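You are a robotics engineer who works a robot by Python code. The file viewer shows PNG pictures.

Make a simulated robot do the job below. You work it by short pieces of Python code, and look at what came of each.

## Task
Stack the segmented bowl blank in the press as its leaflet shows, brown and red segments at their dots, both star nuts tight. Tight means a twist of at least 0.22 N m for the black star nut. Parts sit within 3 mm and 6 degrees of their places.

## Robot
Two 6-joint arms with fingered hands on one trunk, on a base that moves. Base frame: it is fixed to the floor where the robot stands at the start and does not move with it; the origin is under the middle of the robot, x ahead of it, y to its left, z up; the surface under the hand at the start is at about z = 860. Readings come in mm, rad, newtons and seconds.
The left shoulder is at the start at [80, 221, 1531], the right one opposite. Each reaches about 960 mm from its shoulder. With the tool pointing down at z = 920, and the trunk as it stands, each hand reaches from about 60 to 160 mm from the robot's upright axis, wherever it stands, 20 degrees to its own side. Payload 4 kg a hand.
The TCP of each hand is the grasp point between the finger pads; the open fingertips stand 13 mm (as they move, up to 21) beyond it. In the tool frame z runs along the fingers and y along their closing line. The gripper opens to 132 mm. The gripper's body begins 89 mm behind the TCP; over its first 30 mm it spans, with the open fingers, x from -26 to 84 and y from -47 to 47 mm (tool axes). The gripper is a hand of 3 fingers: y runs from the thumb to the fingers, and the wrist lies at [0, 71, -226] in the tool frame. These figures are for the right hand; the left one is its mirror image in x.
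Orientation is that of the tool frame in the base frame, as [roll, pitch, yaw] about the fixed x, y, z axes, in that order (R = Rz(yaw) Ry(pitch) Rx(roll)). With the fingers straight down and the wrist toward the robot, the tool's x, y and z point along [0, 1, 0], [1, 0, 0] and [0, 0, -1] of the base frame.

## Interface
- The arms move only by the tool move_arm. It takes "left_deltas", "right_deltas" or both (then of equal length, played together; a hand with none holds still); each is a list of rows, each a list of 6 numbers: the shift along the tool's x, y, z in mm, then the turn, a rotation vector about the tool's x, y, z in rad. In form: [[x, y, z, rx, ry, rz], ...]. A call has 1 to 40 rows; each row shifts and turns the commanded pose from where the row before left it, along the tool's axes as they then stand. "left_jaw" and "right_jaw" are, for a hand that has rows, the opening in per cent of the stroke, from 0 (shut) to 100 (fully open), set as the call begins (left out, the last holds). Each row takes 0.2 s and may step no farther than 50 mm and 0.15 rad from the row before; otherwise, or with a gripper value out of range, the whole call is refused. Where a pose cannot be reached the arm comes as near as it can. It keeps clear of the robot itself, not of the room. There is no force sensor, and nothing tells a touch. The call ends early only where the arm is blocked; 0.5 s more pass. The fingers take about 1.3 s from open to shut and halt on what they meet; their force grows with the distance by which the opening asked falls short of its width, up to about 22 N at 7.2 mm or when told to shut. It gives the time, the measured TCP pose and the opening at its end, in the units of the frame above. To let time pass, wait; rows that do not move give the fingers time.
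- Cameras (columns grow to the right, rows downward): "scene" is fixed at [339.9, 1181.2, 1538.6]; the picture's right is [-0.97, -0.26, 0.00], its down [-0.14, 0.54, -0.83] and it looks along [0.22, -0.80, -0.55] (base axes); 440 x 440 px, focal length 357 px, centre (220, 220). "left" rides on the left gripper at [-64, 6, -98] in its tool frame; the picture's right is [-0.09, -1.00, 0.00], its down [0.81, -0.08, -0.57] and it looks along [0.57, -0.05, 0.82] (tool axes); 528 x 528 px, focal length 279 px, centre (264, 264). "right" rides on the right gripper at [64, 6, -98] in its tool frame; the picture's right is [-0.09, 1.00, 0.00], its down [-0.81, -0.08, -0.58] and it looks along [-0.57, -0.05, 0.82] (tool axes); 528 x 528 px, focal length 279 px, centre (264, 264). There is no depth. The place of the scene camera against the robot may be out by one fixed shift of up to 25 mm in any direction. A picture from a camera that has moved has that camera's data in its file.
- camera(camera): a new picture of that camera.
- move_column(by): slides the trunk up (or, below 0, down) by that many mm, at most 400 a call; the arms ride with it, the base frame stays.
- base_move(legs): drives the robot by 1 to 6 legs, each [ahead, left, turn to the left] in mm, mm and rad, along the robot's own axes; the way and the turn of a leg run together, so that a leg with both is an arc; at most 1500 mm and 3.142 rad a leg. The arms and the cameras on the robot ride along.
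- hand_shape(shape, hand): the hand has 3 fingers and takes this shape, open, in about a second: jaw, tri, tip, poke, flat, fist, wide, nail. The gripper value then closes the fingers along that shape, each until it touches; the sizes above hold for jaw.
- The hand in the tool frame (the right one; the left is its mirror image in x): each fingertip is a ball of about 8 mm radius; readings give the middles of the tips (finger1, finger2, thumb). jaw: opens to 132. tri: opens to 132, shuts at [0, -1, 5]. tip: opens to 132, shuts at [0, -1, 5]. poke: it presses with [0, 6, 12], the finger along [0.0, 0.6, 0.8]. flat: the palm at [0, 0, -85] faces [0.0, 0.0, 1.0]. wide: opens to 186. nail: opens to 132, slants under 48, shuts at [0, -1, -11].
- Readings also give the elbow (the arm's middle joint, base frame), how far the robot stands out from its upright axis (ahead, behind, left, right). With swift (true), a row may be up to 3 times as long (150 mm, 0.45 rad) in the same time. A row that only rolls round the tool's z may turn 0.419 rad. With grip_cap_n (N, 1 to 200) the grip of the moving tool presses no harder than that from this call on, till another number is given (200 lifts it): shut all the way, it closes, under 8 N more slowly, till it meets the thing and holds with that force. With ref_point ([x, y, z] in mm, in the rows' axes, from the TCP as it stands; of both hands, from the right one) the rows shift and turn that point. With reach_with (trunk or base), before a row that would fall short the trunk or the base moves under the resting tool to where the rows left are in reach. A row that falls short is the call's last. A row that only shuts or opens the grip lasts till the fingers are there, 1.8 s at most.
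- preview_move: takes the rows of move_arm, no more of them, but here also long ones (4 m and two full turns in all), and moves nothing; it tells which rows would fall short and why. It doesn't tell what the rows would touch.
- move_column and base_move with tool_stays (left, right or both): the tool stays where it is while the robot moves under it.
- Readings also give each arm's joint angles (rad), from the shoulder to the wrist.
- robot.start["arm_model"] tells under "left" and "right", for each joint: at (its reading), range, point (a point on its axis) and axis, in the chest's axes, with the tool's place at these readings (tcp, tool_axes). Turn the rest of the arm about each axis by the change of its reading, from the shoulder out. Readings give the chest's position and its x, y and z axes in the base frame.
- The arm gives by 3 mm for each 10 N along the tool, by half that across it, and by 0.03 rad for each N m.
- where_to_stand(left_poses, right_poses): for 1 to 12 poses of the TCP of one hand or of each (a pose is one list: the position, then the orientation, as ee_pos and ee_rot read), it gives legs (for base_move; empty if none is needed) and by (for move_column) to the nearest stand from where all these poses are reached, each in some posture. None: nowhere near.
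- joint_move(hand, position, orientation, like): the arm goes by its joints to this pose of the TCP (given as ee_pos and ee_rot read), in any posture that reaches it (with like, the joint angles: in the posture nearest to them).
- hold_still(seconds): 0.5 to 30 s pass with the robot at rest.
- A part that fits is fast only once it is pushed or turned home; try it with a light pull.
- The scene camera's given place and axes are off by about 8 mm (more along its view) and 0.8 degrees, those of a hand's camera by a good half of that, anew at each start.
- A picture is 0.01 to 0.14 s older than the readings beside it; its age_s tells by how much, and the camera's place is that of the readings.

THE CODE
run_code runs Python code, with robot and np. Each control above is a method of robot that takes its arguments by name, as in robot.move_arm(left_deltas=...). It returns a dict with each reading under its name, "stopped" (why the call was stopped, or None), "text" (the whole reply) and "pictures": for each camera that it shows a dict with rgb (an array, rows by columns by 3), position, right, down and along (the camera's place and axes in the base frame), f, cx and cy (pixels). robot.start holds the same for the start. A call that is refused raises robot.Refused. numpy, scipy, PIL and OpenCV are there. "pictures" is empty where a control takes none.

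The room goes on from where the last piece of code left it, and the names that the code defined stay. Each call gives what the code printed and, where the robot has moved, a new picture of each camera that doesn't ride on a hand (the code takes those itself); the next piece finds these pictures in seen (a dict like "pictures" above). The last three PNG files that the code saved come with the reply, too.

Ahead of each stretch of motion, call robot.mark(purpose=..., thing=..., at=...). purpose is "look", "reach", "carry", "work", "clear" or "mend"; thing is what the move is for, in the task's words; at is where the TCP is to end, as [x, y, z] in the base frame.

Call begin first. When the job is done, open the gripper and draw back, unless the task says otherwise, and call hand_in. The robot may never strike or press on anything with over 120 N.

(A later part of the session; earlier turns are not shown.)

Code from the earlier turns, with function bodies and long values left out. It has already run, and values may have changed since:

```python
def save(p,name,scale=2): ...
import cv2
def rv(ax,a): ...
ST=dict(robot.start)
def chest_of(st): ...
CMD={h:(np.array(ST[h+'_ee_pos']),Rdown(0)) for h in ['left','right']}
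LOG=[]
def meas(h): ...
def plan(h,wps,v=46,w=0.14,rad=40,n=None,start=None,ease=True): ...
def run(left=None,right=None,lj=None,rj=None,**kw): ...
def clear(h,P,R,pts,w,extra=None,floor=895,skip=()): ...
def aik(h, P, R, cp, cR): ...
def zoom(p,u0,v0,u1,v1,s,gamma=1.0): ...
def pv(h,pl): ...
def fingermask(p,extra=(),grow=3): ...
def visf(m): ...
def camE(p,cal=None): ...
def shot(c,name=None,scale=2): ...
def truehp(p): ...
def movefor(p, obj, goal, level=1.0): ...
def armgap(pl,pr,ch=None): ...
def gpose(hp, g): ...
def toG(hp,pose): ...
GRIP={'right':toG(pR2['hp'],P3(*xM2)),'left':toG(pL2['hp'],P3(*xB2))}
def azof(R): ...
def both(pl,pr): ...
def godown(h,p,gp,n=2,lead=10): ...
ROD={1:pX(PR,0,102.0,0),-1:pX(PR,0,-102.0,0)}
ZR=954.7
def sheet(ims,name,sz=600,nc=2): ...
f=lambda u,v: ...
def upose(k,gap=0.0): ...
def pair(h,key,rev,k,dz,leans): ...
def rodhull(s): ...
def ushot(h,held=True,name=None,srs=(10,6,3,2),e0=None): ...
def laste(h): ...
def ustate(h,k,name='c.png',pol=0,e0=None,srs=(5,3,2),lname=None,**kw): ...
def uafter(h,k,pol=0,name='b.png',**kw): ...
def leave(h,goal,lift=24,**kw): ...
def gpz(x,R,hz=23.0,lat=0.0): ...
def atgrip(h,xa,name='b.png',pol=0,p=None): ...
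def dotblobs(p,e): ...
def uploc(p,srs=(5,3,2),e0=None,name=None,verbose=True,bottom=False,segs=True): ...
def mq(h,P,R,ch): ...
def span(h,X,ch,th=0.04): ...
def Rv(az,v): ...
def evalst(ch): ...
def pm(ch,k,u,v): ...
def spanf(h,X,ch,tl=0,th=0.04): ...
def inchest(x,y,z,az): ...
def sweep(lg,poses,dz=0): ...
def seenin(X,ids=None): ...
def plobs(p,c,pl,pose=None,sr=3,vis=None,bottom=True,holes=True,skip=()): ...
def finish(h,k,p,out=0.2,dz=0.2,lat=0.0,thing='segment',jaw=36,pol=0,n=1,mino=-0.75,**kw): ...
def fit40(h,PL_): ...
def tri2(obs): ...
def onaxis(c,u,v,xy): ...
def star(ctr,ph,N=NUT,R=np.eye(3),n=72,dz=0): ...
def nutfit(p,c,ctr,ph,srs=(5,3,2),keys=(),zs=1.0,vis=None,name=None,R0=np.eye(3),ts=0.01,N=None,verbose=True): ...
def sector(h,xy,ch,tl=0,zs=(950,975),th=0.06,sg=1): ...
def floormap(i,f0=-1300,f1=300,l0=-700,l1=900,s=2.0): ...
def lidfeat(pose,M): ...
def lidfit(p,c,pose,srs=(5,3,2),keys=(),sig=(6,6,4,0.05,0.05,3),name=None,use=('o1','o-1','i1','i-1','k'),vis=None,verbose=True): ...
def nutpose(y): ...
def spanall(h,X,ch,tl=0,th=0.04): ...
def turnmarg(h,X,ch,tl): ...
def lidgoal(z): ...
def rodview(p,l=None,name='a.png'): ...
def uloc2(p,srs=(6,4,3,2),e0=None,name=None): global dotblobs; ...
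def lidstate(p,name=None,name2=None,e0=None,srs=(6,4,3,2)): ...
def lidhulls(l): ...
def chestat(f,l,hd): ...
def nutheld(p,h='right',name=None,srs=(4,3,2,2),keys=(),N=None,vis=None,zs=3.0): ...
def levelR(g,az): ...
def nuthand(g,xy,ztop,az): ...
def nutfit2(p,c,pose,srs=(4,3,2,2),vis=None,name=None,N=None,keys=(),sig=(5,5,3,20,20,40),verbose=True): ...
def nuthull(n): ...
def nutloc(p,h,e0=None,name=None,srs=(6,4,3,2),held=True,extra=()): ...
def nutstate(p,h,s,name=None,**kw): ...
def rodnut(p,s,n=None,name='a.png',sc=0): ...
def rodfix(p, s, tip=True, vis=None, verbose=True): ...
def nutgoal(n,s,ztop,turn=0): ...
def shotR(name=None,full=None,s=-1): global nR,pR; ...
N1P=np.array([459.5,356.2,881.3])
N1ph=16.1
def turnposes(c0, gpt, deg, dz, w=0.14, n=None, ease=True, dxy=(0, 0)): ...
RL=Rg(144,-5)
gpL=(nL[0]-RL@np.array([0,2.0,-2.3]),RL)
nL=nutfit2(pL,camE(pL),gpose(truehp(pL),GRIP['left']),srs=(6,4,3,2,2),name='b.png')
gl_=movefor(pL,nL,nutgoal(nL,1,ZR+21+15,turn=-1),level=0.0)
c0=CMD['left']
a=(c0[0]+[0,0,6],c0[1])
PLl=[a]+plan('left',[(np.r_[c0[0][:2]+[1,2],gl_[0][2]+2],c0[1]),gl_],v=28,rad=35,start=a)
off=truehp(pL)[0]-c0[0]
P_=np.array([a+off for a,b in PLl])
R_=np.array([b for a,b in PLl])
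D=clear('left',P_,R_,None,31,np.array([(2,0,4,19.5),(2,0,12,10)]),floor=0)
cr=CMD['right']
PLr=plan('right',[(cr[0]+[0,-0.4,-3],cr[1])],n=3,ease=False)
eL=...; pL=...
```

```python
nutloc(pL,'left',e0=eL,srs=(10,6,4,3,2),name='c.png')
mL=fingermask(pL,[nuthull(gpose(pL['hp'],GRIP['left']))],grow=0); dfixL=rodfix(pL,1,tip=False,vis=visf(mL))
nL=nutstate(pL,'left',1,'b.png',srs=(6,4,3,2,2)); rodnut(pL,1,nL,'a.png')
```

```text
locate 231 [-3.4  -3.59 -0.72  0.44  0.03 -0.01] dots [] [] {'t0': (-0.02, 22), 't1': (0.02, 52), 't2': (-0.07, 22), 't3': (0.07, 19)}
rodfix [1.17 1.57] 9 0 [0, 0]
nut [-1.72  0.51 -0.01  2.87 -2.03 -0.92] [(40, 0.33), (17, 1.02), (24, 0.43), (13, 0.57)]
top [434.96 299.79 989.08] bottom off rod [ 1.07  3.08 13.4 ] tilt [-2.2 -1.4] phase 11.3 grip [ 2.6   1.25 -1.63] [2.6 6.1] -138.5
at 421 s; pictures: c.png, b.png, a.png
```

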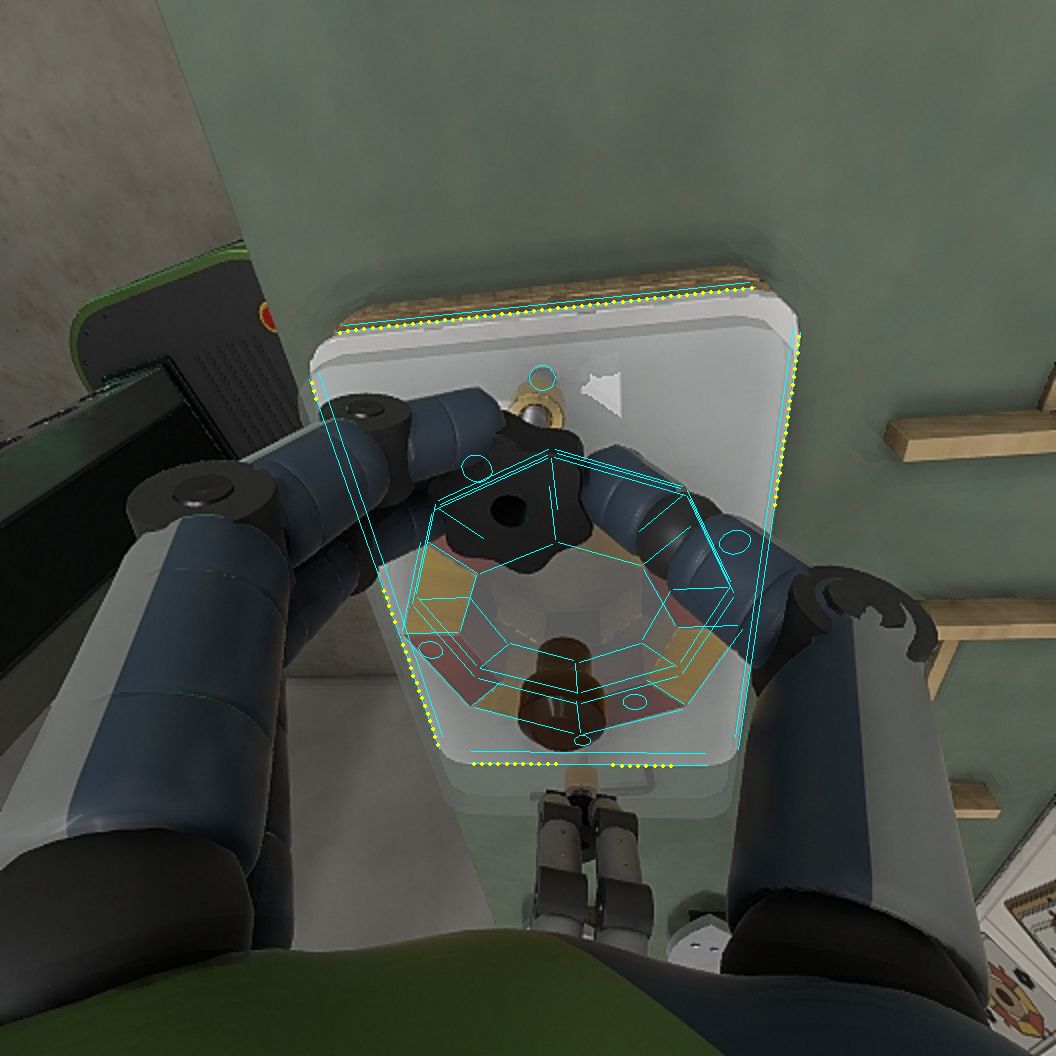

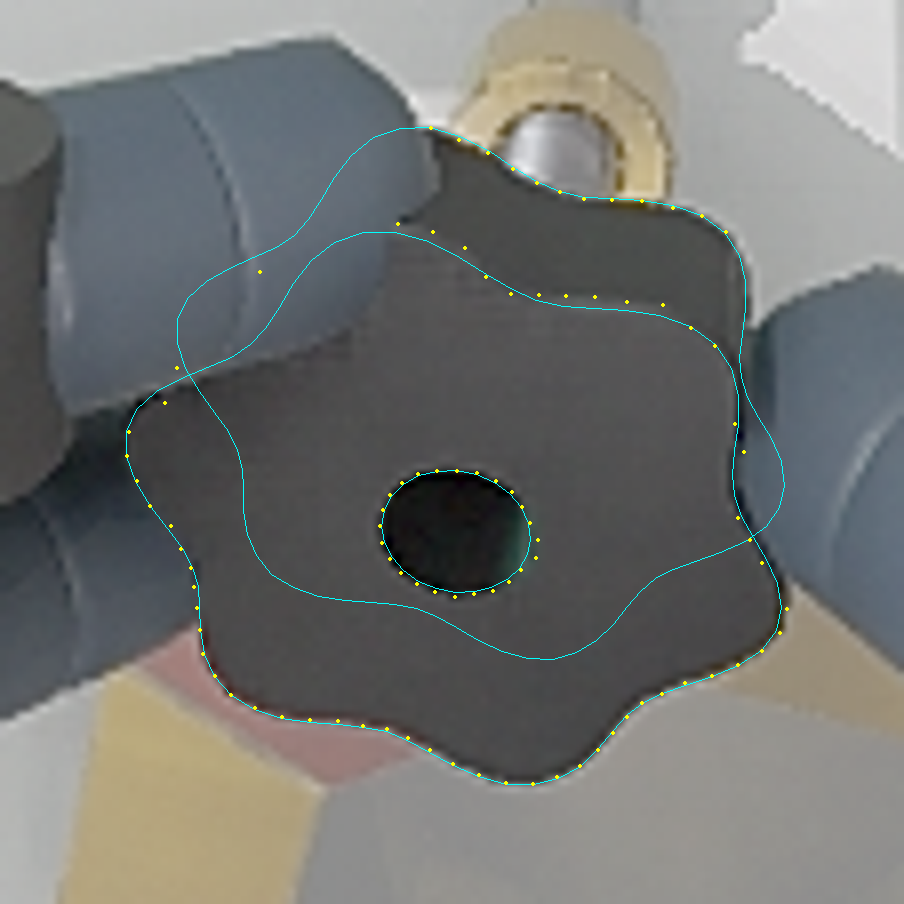

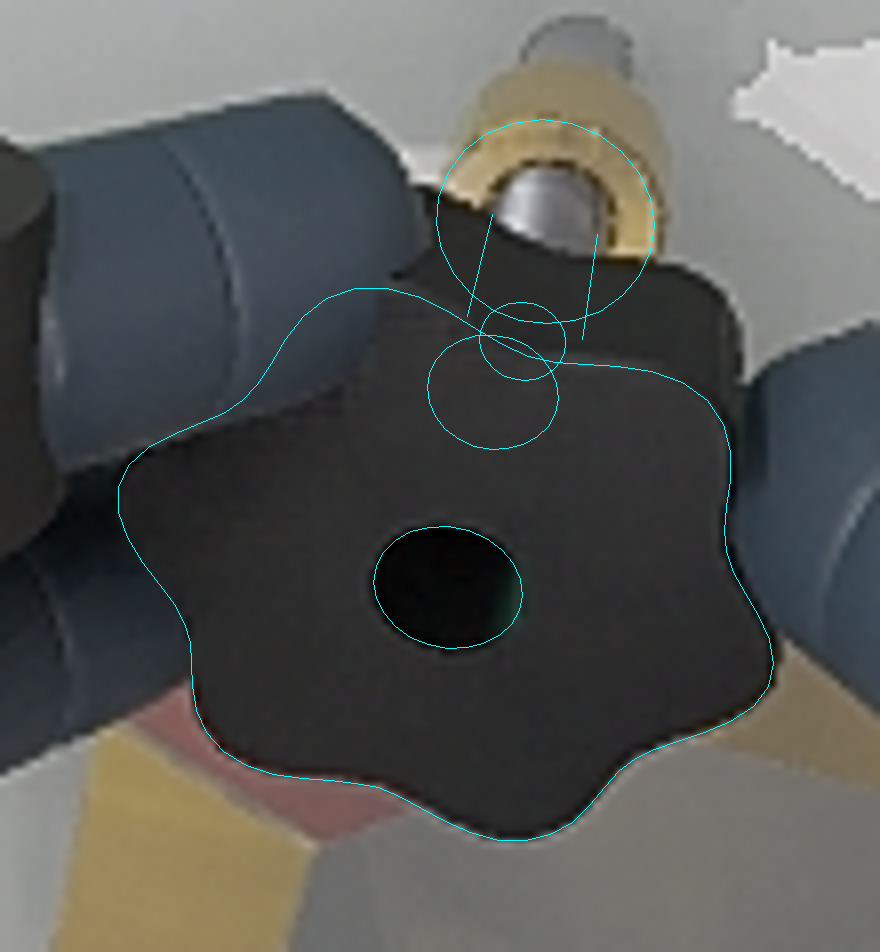

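```python
pL['e']=pL['e']+np.array([-0.4,0.3,0,0,0,0]); dfixL=dfixL+np.array([-0.4,0.3,0,0,0,0]); nL=nutstate(pL,'left',1)
def shotL(name=None,full=None,s=1):
    global pL,nL
    eL=pL['e']-dfixL; pL=shot('left',full); nutloc(pL,'left',e0=eL); pL['e']=pL['e']+dfixL; nL=nutstate(pL,'left',s)
    if name: rodnut(pL,s,nL,name)
    print('left tips',ST['left_fingertips'],'w',ST['left_gripper_width'])
g_=movefor(pL,nL,nutgoal(nL,1,ZR+21+3),level=0.7); print(g_[0]-CMD['left'][0])
robot.mark(purpose='carry',thing='black star nut',at=[435,297,978])
run(left=plan('left',[g_],n=3,ease=True),grip_cap_n=10)
shotL('a.png','b.png')
```

```text
nut [-0.02  0.02 -0.02 -0.17 -0.07 -0.07] [(39, 0.32), (17, 1.01), (24, 0.44), (13, 0.57)]
top [434.54 300.1  989.06] bottom off rod [ 0.67  3.33 13.38] tilt [-2.3 -1.2] phase 11.2 grip [ 2.59  1.27 -1.61] [2.5 6.2] -138.4
[  0.106  -2.904 -10.449]
left t 422.1 pos [438.6 300.  976.4] err [-7.  -3.3  3. ] rot err deg [-0.35 -0.15  0.16] w 24.9 stopped None
locate 232 [-3.95 -3.34 -1.84  0.37  0.01 -0.04] dots [] [] {'t0': (-0.04, 24), 't1': (0.02, 56), 't2': (-0.11, 19), 't3': (0.16, 15)}
nut [ 0.82 -0.21 -0.59 -0.17  2.09  0.21] [(38, 0.27), (22, 0.7), (24, 0.38), (16, 0.55)]
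top [434.84 297.47 976.96] bottom off rod [-0.27  0.34  1.26] tilt [ 1.1 -0.3] phase 11.5 grip [ 2.25  0.44 -1.11] [1.1 4.7] -138.5
left tips [[-11.7, 13.5, 4.8], [11.9, 20.7, 3.8], [0.1, -22.8, 4.1]] w 24.9
at 422 s; pictures: scene, b.png, a.png
```

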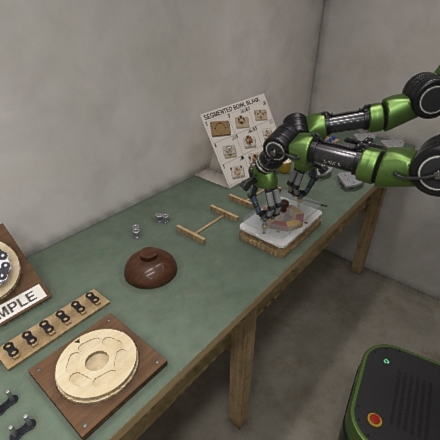

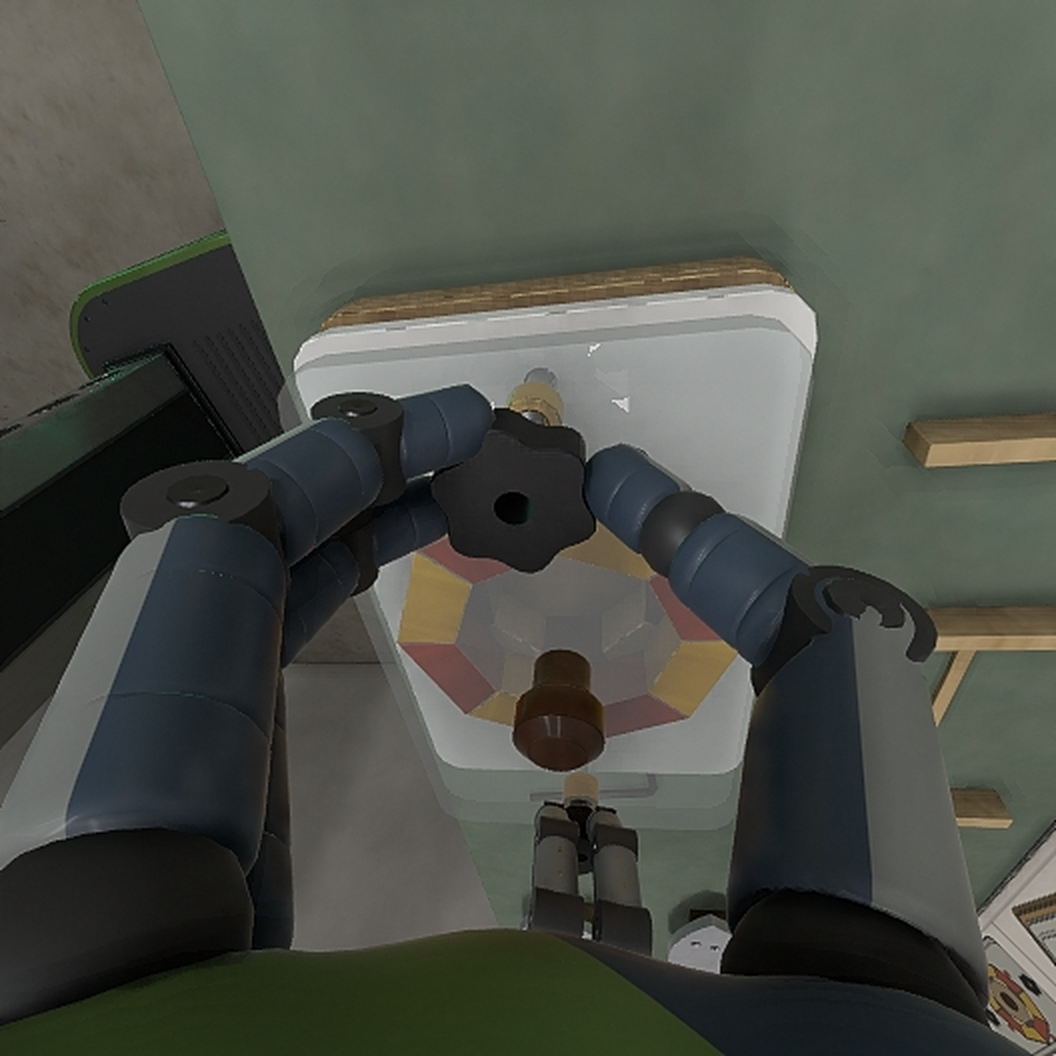

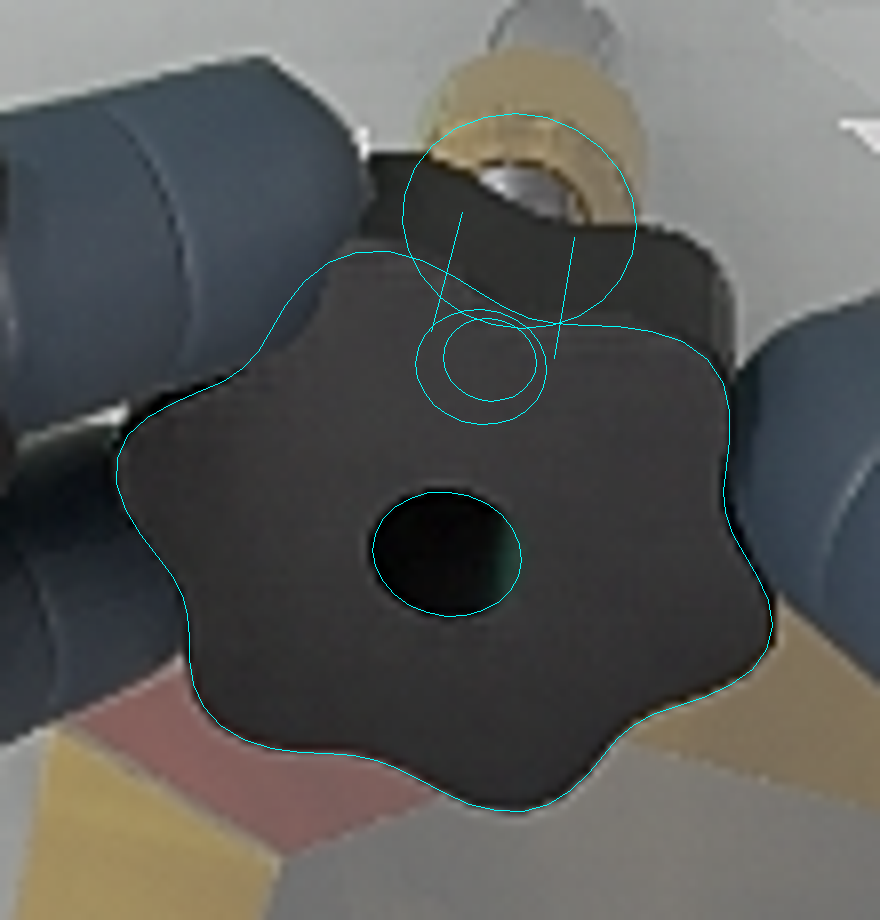

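```python
g_=movefor(pL,nL,nutgoal(nL,1,970),level=0.0); g_=(g_[0]*[0,0,1]+(CMD['left'][0]+[0.2,-0.3,0])*[1,1,0],g_[1]); print(g_[0]-CMD['left'][0])
robot.mark(purpose='carry',thing='black star nut',at=[435,297,969])
run(left=plan('left',[g_],n=3,ease=False))
shotL('a.png')
```

```text
[ 0.2   -0.3   -6.958]
left t 423.3 pos [438.8 299.5 968.6] err [-7.  -3.5  2.2] rot err deg [-0.35 -0.15  0.15] w 25.3 stopped None
locate 233 [-2.62 -3.86 -0.88  0.4   0.03 -0.01] dots [] [] {'t0': (-0.06, 24), 't1': (0.02, 58), 't2': (-0.11, 20), 't3': (0.19, 13)}
nut [ 0.   -0.24 -0.05  3.52 -0.94 -0.6 ] [(39, 0.34), (19, 0.93), (22, 0.29), (14, 0.44)]
top [434.62 295.85 969.27] bottom off rod [-0.16  0.03 -6.38] tilt [ 0.2 -3.8] phase 10.9 grip [ 2.44  0.29 -1.07] [4.5 3.3] -138.0
left tips [[-12.1, 13.0, 3.1], [11.9, 20.7, 3.8], [0.8, -23.2, 3.5]] w 25.3
at 423 s; pictures: scene, a.png
```

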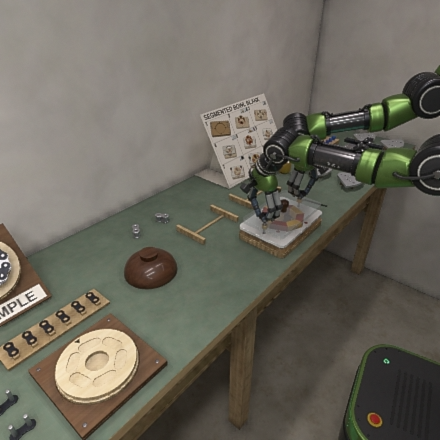

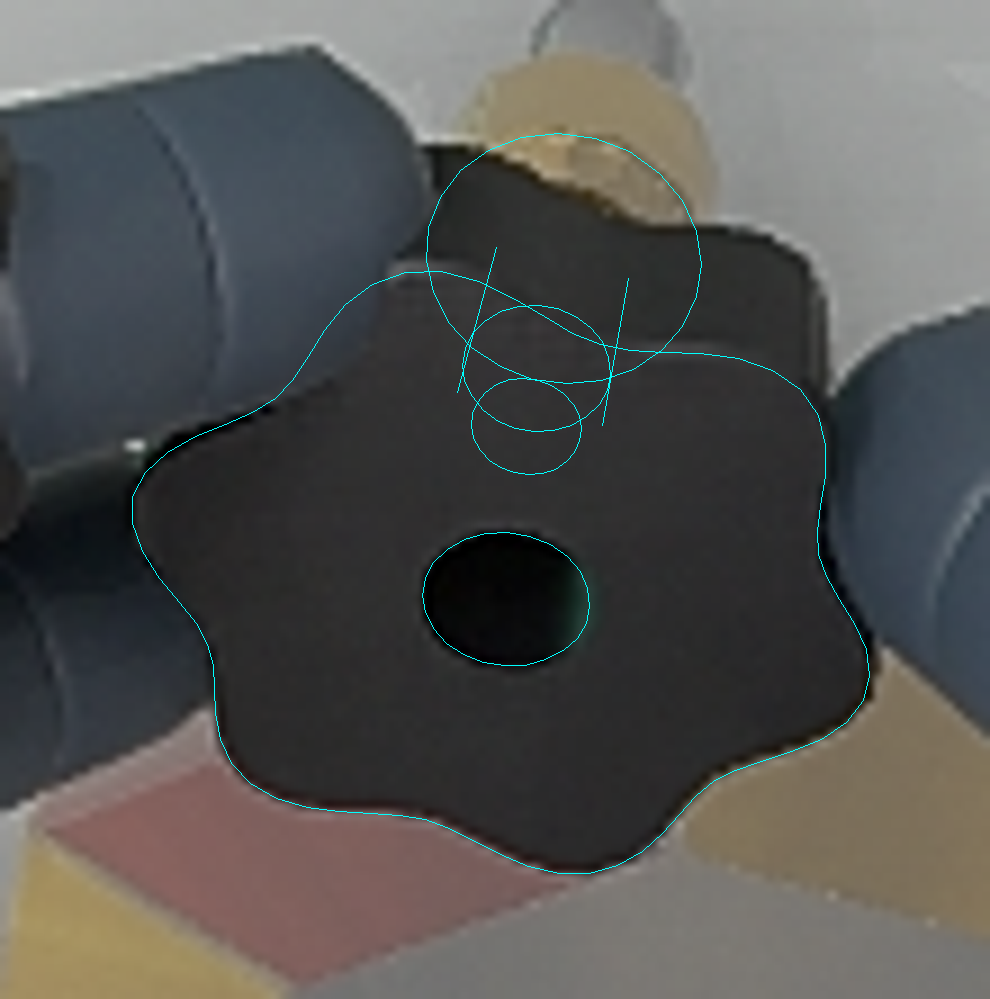

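```python
c0=CMD['left']; PL_=[(c0[0]+[0.1,1.3*min(1,f*2),-11.5*f],c0[1]) for f in (0.25,0.55,0.82,1.0)]
robot.mark(purpose='carry',thing='black star nut',at=[435,298,958])
run(left=PL_)
shotL('a.png','b.png')
pR=shot('right','c.png'); pR['e']=LOG[230]['e'].copy()
```

```text
left t 424.7 pos [438.4 299.9 958.7] err [-7.5 -4.4  3.8] rot err deg [-0.42 -0.53  0.11] w 26.4 stopped None
locate 234 [-3.55 -3.16 -0.28  0.46  0.02 -0.08] dots [] [] {'t0': (-0.03, 23), 't1': (0.02, 61), 't2': (-0.18, 15), 't3': (0.2, 12)}
nut [-0.03  0.2   0.85 -3.9  -0.66  0.14] [(40, 0.3), (18, 0.86), (19, 0.91), (14, 0.16)]
top [434.22 297.48 959.91] bottom off rod [ -0.22   0.18 -15.79] tilt [-0.7  0.2] phase 11.1 grip [ 2.32  0.52 -1.9 ] [1.7 6.2] -138.2
left tips [[-12.3, 12.6, 3.0], [11.9, 20.7, 3.8], [0.2, -22.5, 3.3]] w 26.4
at 425 s; pictures: scene, b.png, a.png, c.png
```

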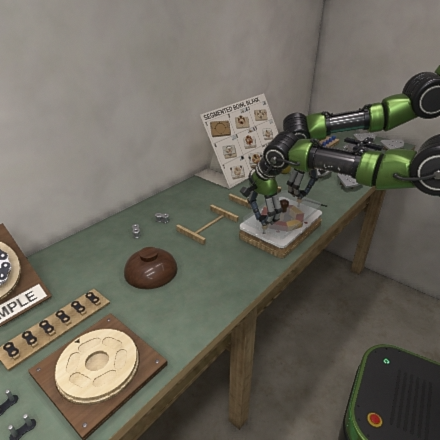

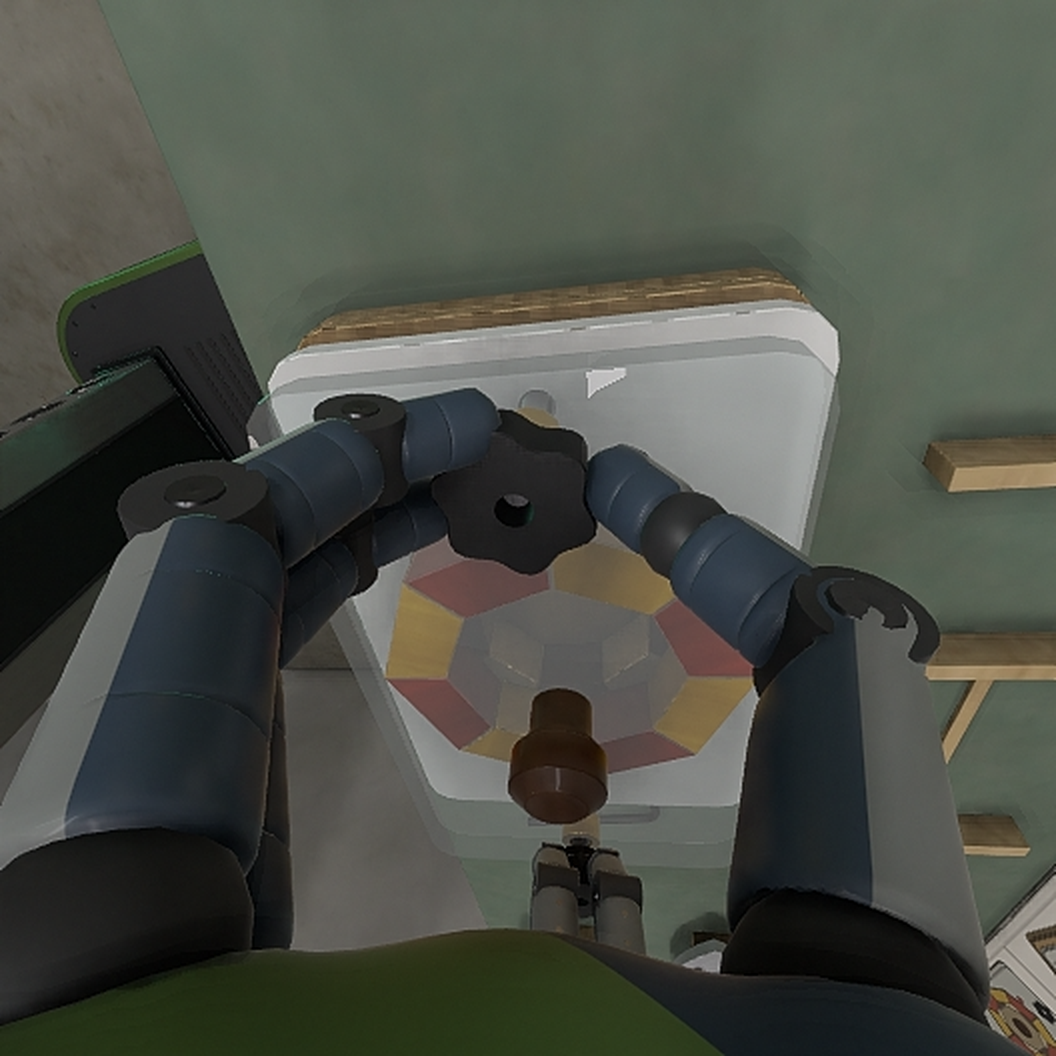

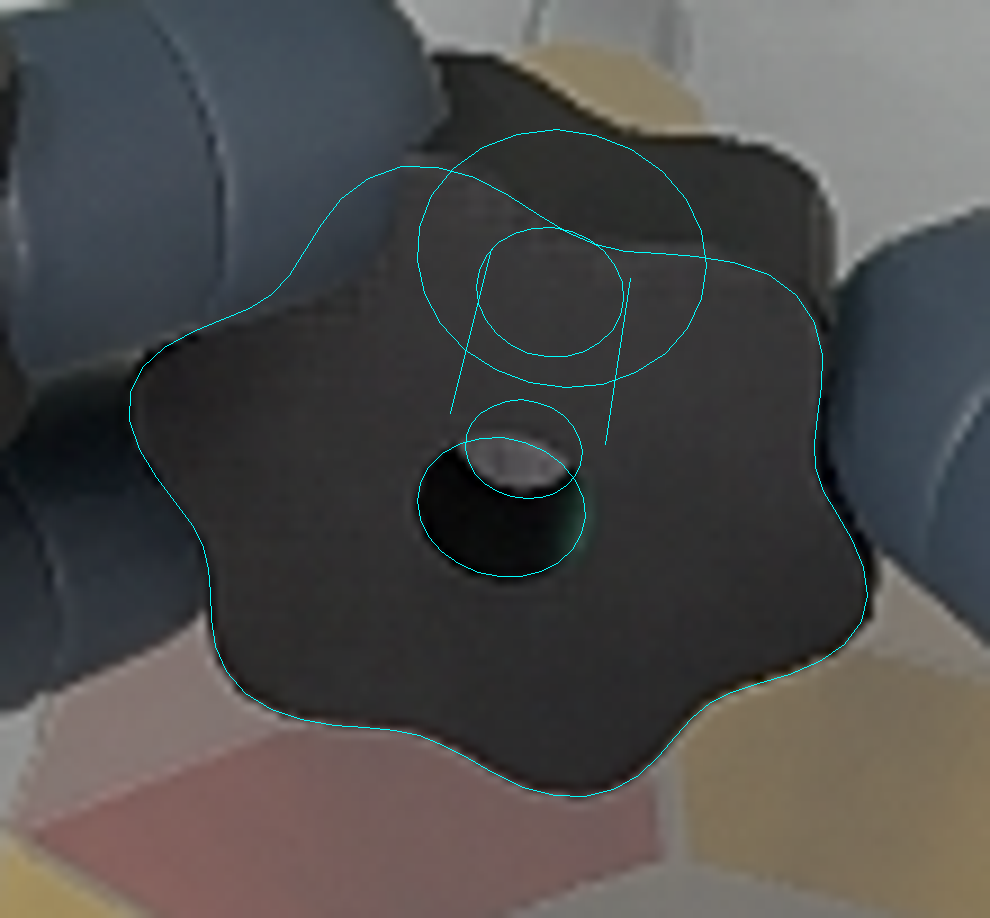

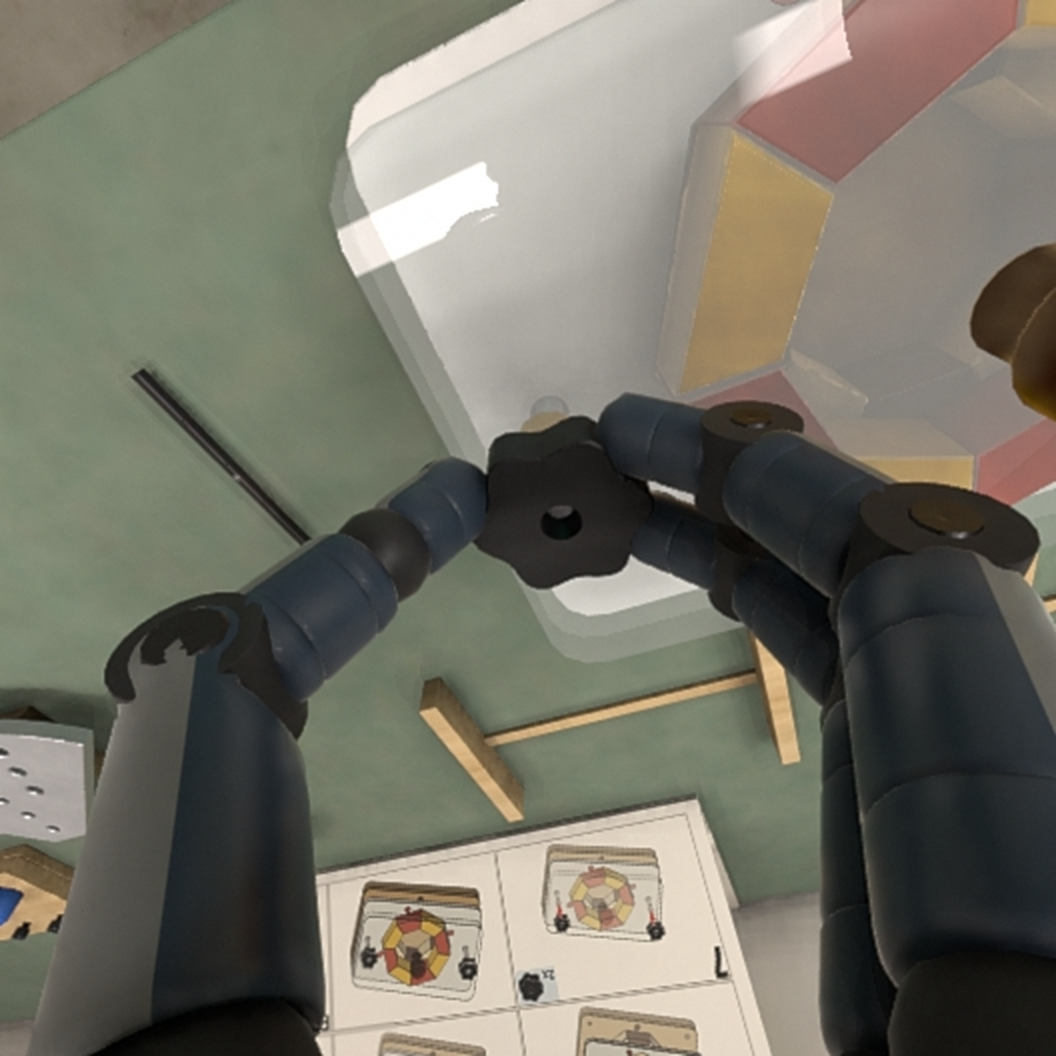

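```python
ch=chest_of(ST); print(ch[0],ST['trunk travel left (down, up)'])
def axpt(h): return GRIP[h][0]-GRIP[h][1][:,2]*6
def actual(h,PL_):
    m=meas(h); c=CMD[h]; return [(a+m[0]-c[0],b) for a,b in PL_]
for h,deg in (('left',-300),('right',-205)):
    PL_=turnposes(CMD[h],axpt(h),deg,-1.5); A=actual(h,PL_); Q,m=aik(h,np.array([a for a,b in A]),np.array([b for a,b in A]),*ch)
    print(h,'az',azof(np.array([b for a,b in A])).round()[::2]); print(' margin',m.round(2)[::2]); print(' elbow',Q[::2,3].round(2)); print(' J6',Q[::2,5].round(2)); pv(h,PL_)
PLl=turnposes(CMD['left'],axpt('left'),-205,-1); PLr=turnposes(CMD['right'],axpt('right'),-205,-1); print(armgap(actual('left',PLl),actual('right',PLr))); both(PLl,PLr)
print(ST['left_joint angles'],ST['right_joint angles'])
```

```text
[-198.2  306.7 1585.3] [-837.0, 3.0]
left az [ 139.  123.  107.   92.   76.   60.   44.   28.   13.   -3.  -19.  -35.  -50.  -66.  -82.  -98. -114. -129. -145. -157.]
 margin [0.32 0.65 0.82 0.69 0.57 0.45 0.3  0.17 0.08 0.04 0.04 0.08 0.17 0.23 0.3  0.41 0.53 0.67 0.8  0.83]
 elbow [1.15 1.11 1.05 0.98 0.89 0.8  0.71 0.61 0.53 0.47 0.47 0.53 0.61 0.7  0.8  0.89 0.97 1.05 1.11 1.14]
 J6 [-0.98 -1.07 -1.19 -1.31 -1.44 -1.56 -1.66 -1.73 -1.78 -1.81 -1.83 -1.84 -1.83 -1.78 -1.71 -1.6  -1.48 -1.34 -1.2  -1.11]
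every row is in reach
right az [  46.   30.   15.   -1.  -17.  -33.  -49.  -64.  -80.  -96. -112. -127. -143. -155.]
 margin [0.14 0.1  0.06 0.02 0.04 0.12 0.21 0.29 0.41 0.54 0.69 0.84 0.67 0.41]
 elbow [0.71 0.6  0.5  0.45 0.47 0.56 0.67 0.79 0.9  1.01 1.11 1.19 1.25 1.29]
 J6 [-1.87 -1.9  -1.91 -1.89 -1.87 -1.85 -1.8  -1.71 -1.6  -1.47 -1.32 -1.17 -1.03 -0.95]
every row is in reach
[56. 65. 72. 78. 85. 78. 70. 64. 59. 57. 58. 60. 66. 68. 64. 64. 67. 73. 68. 66. 65. 67. 71. 76. 83. 91. 96.]
rows 27 arm gap 65.0 every row is in reach
[-0.089, 0.33, 0.0, 1.203, 0.241, -0.965, 2.765] [-0.412, 0.588, 0.0, 0.778, -0.452, -1.88, -0.717]
at 425 s; pictures: scene
```

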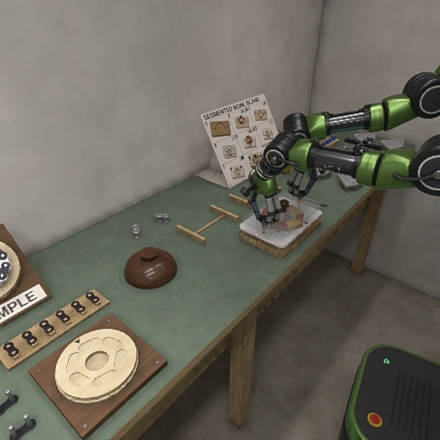

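```python
def holeview(ps,name='a.png'):
    ims=[]
    for p in ps:
        u,v=(256,252) if p['cam']=='left' else (281,257); ims.append(zoom(p,u-50,v-62,u+50,v+38,8,0.55))
    sheet(ims,name,800,2)
def look2(name='a.png'):
    shotL(); shotR(); holeview([pL,pR],name)
PLl=turnposes(CMD['left'],axpt('left'),-105,-0.8); PLr=turnposes(CMD['right'],axpt('right'),-105,0)
robot.mark(purpose='work',thing='black star nuts',at=[float(v) for v in np.r_[ROD[1][:2],957]])
run(left=PLl,right=PLr); print(ST['chest position'])
look2(); save(pL,'b.png',2); save(pR,'c.png',2)
```

```text
left t 428.3 pos [438.1 293.7 959.5] err [-7.4 -7.   5.4] rot err deg [-0.69 -0.12  0.  ] w 26.6 stopped None
right t 428.3 pos [350.  112.5 958.4] err [-5.4  5.   8.5] rot err deg [ 0.2   0.3  -0.38] w 27.9 stopped None
[-196.5, 305.1, 1585.1]
locate 236 [-4.09 -2.68 -0.86  0.04 -0.05 -0.02] dots [] [] {'t0': (0.03, 21), 't1': (0.05, 8), 't2': (0.02, 16)}
nut [-0.71 -1.15  0.46  0.1  -0.11  0.55] [(39, 0.24), (19, 0.37), (21, 0.58), (13, 0.19)]
top [432.34 293.7  959.66] bottom off rod [ -2.32  -3.82 -16.04] tilt [-0.1  0.8] phase -93.5 grip [ 1.86 -0.69 -2.5 ] [1.7 6. ] -138.7
left tips [[-12.0, 11.4, 2.9], [11.8, 20.4, 5.0], [-0.1, -22.5, 3.0]] w 26.6
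locate 237 [ 0.03 -1.03  0.1   0.05 -0.03  0.03] dots [] [] {'t0': (0.01, 30), 't2': (0.01, 34), 't3': (-0.0, 11)}
nut [-0.87  0.85 -0.25 -1.11  0.56  1.06] [(41, 0.27), (20, 1.19), (19, 0.49), (15, 0.23)]
top [348.95 112.3  959.01] bottom off rod [ -0.27   0.19 -16.69] tilt [-0.1  0.3] phase -104.2 grip [-4.21  0.08 -1.48] [-1.   0.4] 138.6
right tips [[12.0, 17.3, 3.9], [-12.0, 22.6, 3.9], [-0.7, -20.9, 4.2]] w 27.9
at 428 s; pictures: scene, a.png, b.png, c.png
```

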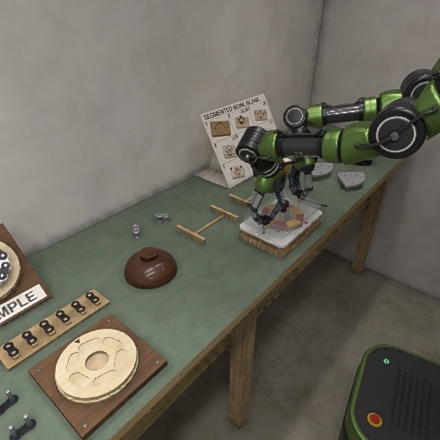

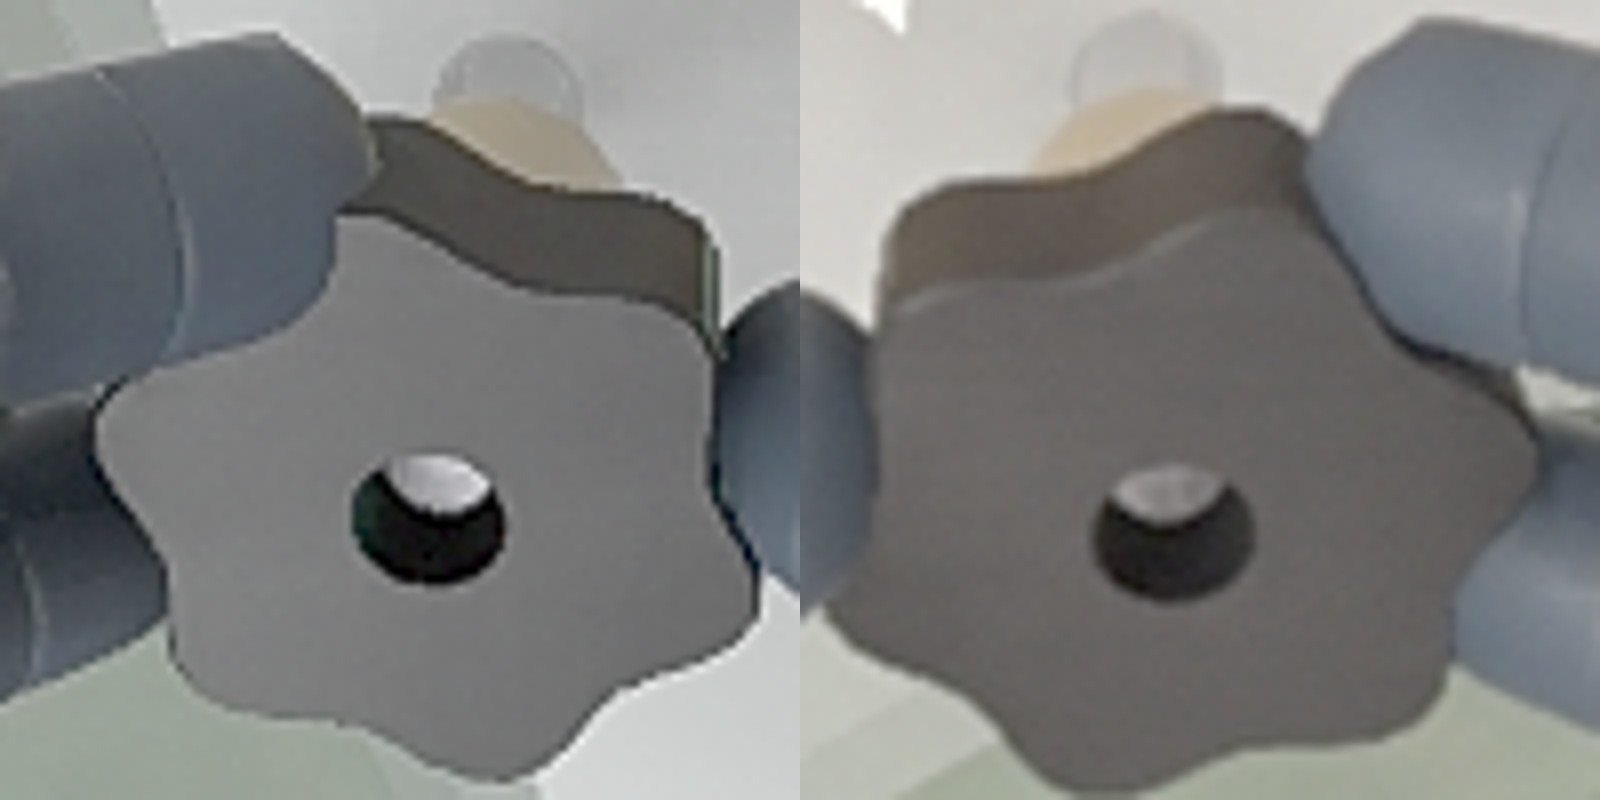

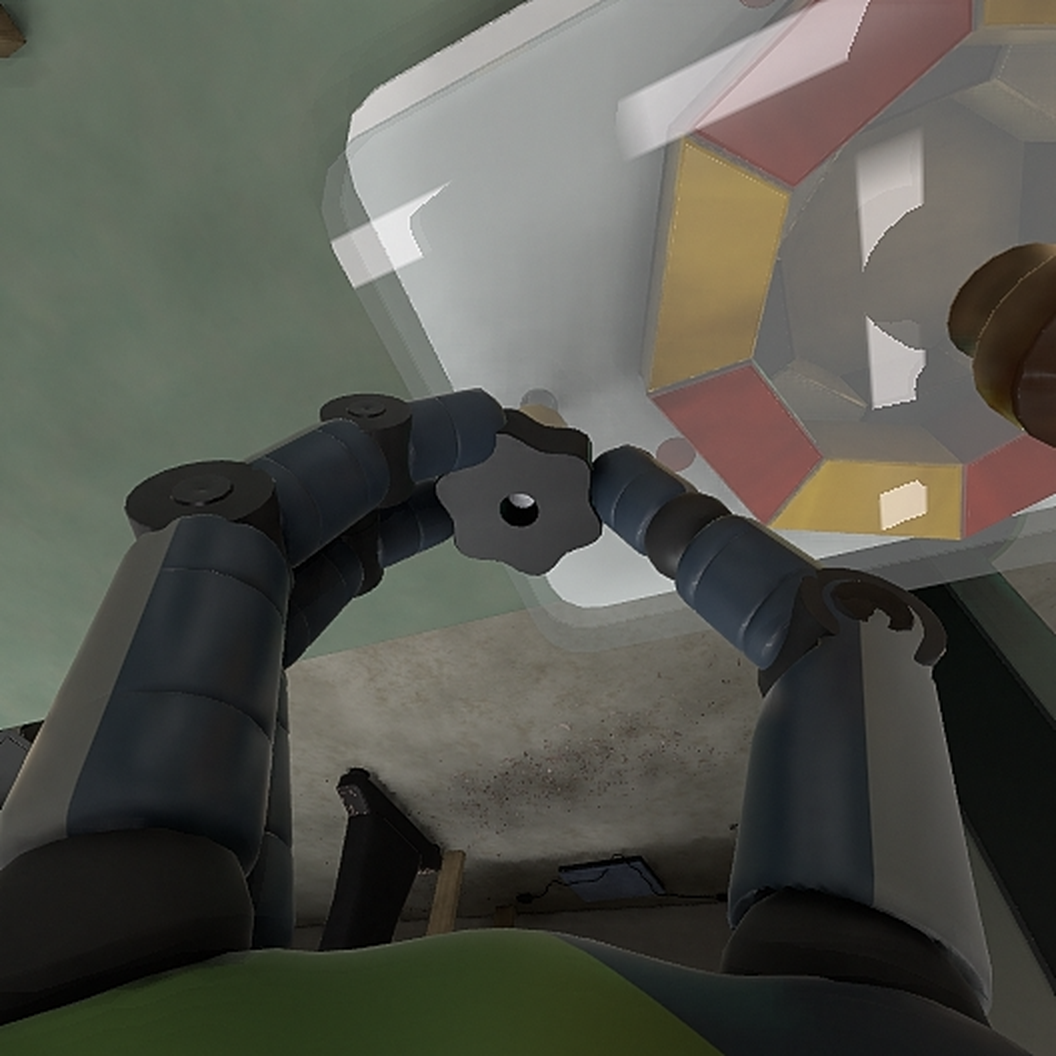

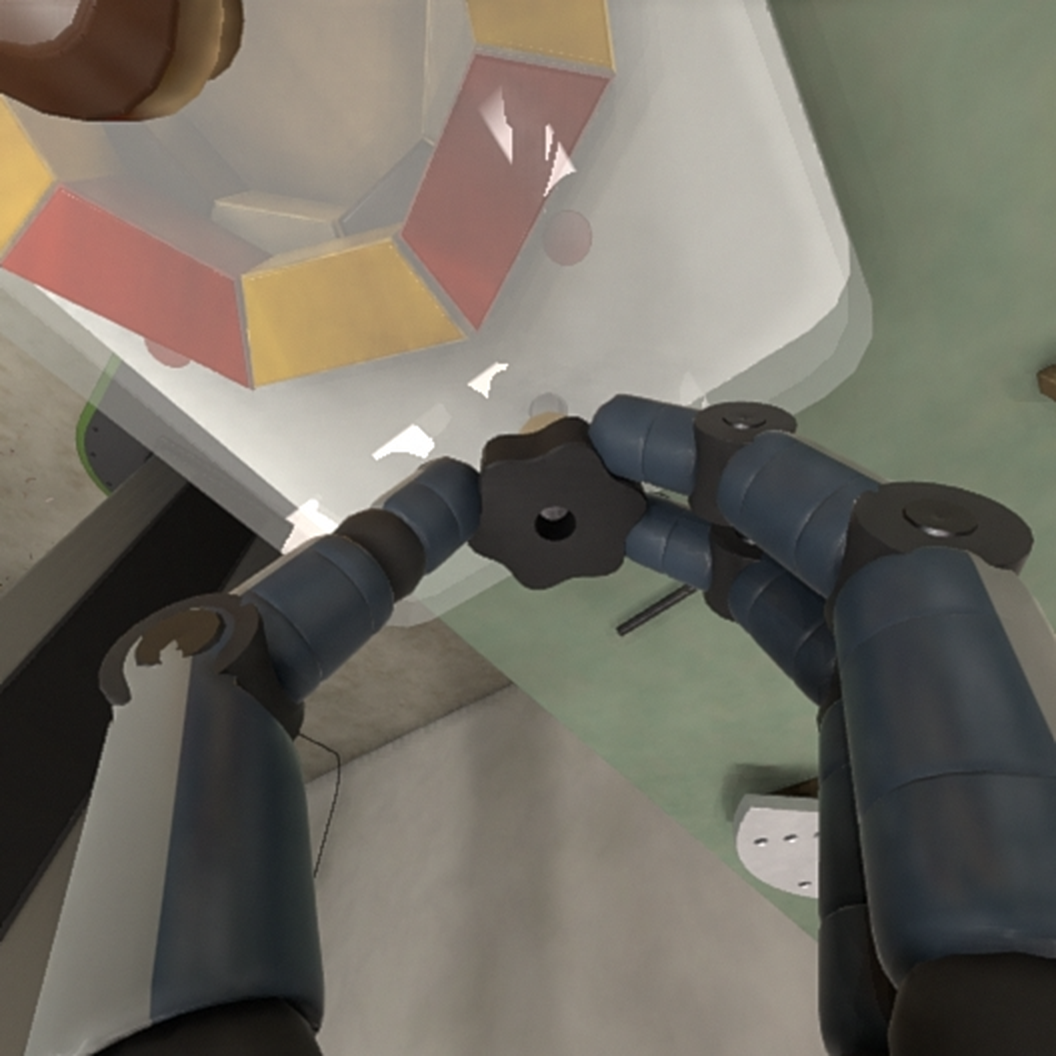

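```python
nutloc(pL,'left',e0=pL['e']-dfixL,name='a.png',srs=(10,6,4,3,2)); nL=nutstate(pL,'left',1)
print([ (q_['id'],q_['st']['t']) for q_ in LOG if q_['cam']=='scene'][-5:])
sN=shot('scene'); s0_=[q_ for q_ in LOG if q_['cam']=='scene'][-2]
def sshift(a,b,box):
    u0,v0,u1,v1=box; A=a['rgb'][v0:v1,u0:u1].astype(np.float32).mean(2); B=b['rgb'][v0:v1,u0:u1].astype(np.float32).mean(2)
    W=np.eye(2,3,dtype=np.float32); cc,W=cv2.findTransformECC(A,B,W,cv2.MOTION_TRANSLATION,(3,100,1e-6),None,1); return round(cc,3),W[:,2].round(2)
for nm,box in (('corner near',(268,243,300,260)),('corner left',(234,226,250,246)),('right',(308,216,328,236)),('bowl',(120,245,180,290))): print(nm,sshift(s0_,sN,box))
sheet([zoom(s0_,225,180,335,270,8,1),zoom(sN,225,180,335,270,8,1)],'b.png',880,2)
```

```text
locate 236 [-6.51 -7.98 -0.88  0.05 -0.04 -0.02] dots [] [] {'t0': (0.04, 21), 't1': (0.02, 21), 't2': (-0.01, 14)}
nut [ 0.   -0.01  0.01 -0.   -0.01 -0.  ] [(39, 0.24), (19, 0.37), (21, 0.58), (13, 0.19)]
top [429.15 286.53 959.65] bottom off rod [ -5.51 -10.99 -16.05] tilt [-0.1  0.8] phase -93.5 grip [ 1.85 -0.69 -2.51] [1.7 6. ] -138.7
[(161, 305.0), (162, 305.0), (163, 305.0), (192, 377.5), (202, 387.9)]
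corner near (0.992, array([-0.04,  0.04], dtype=float32))
corner left (0.981, array([-0.09,  0.2 ], dtype=float32))
right (0.952, array([-0.13,  0.34], dtype=float32))
bowl (0.999, array([-0.03,  0.01], dtype=float32))
at 428 s; pictures: a.png, b.png
```

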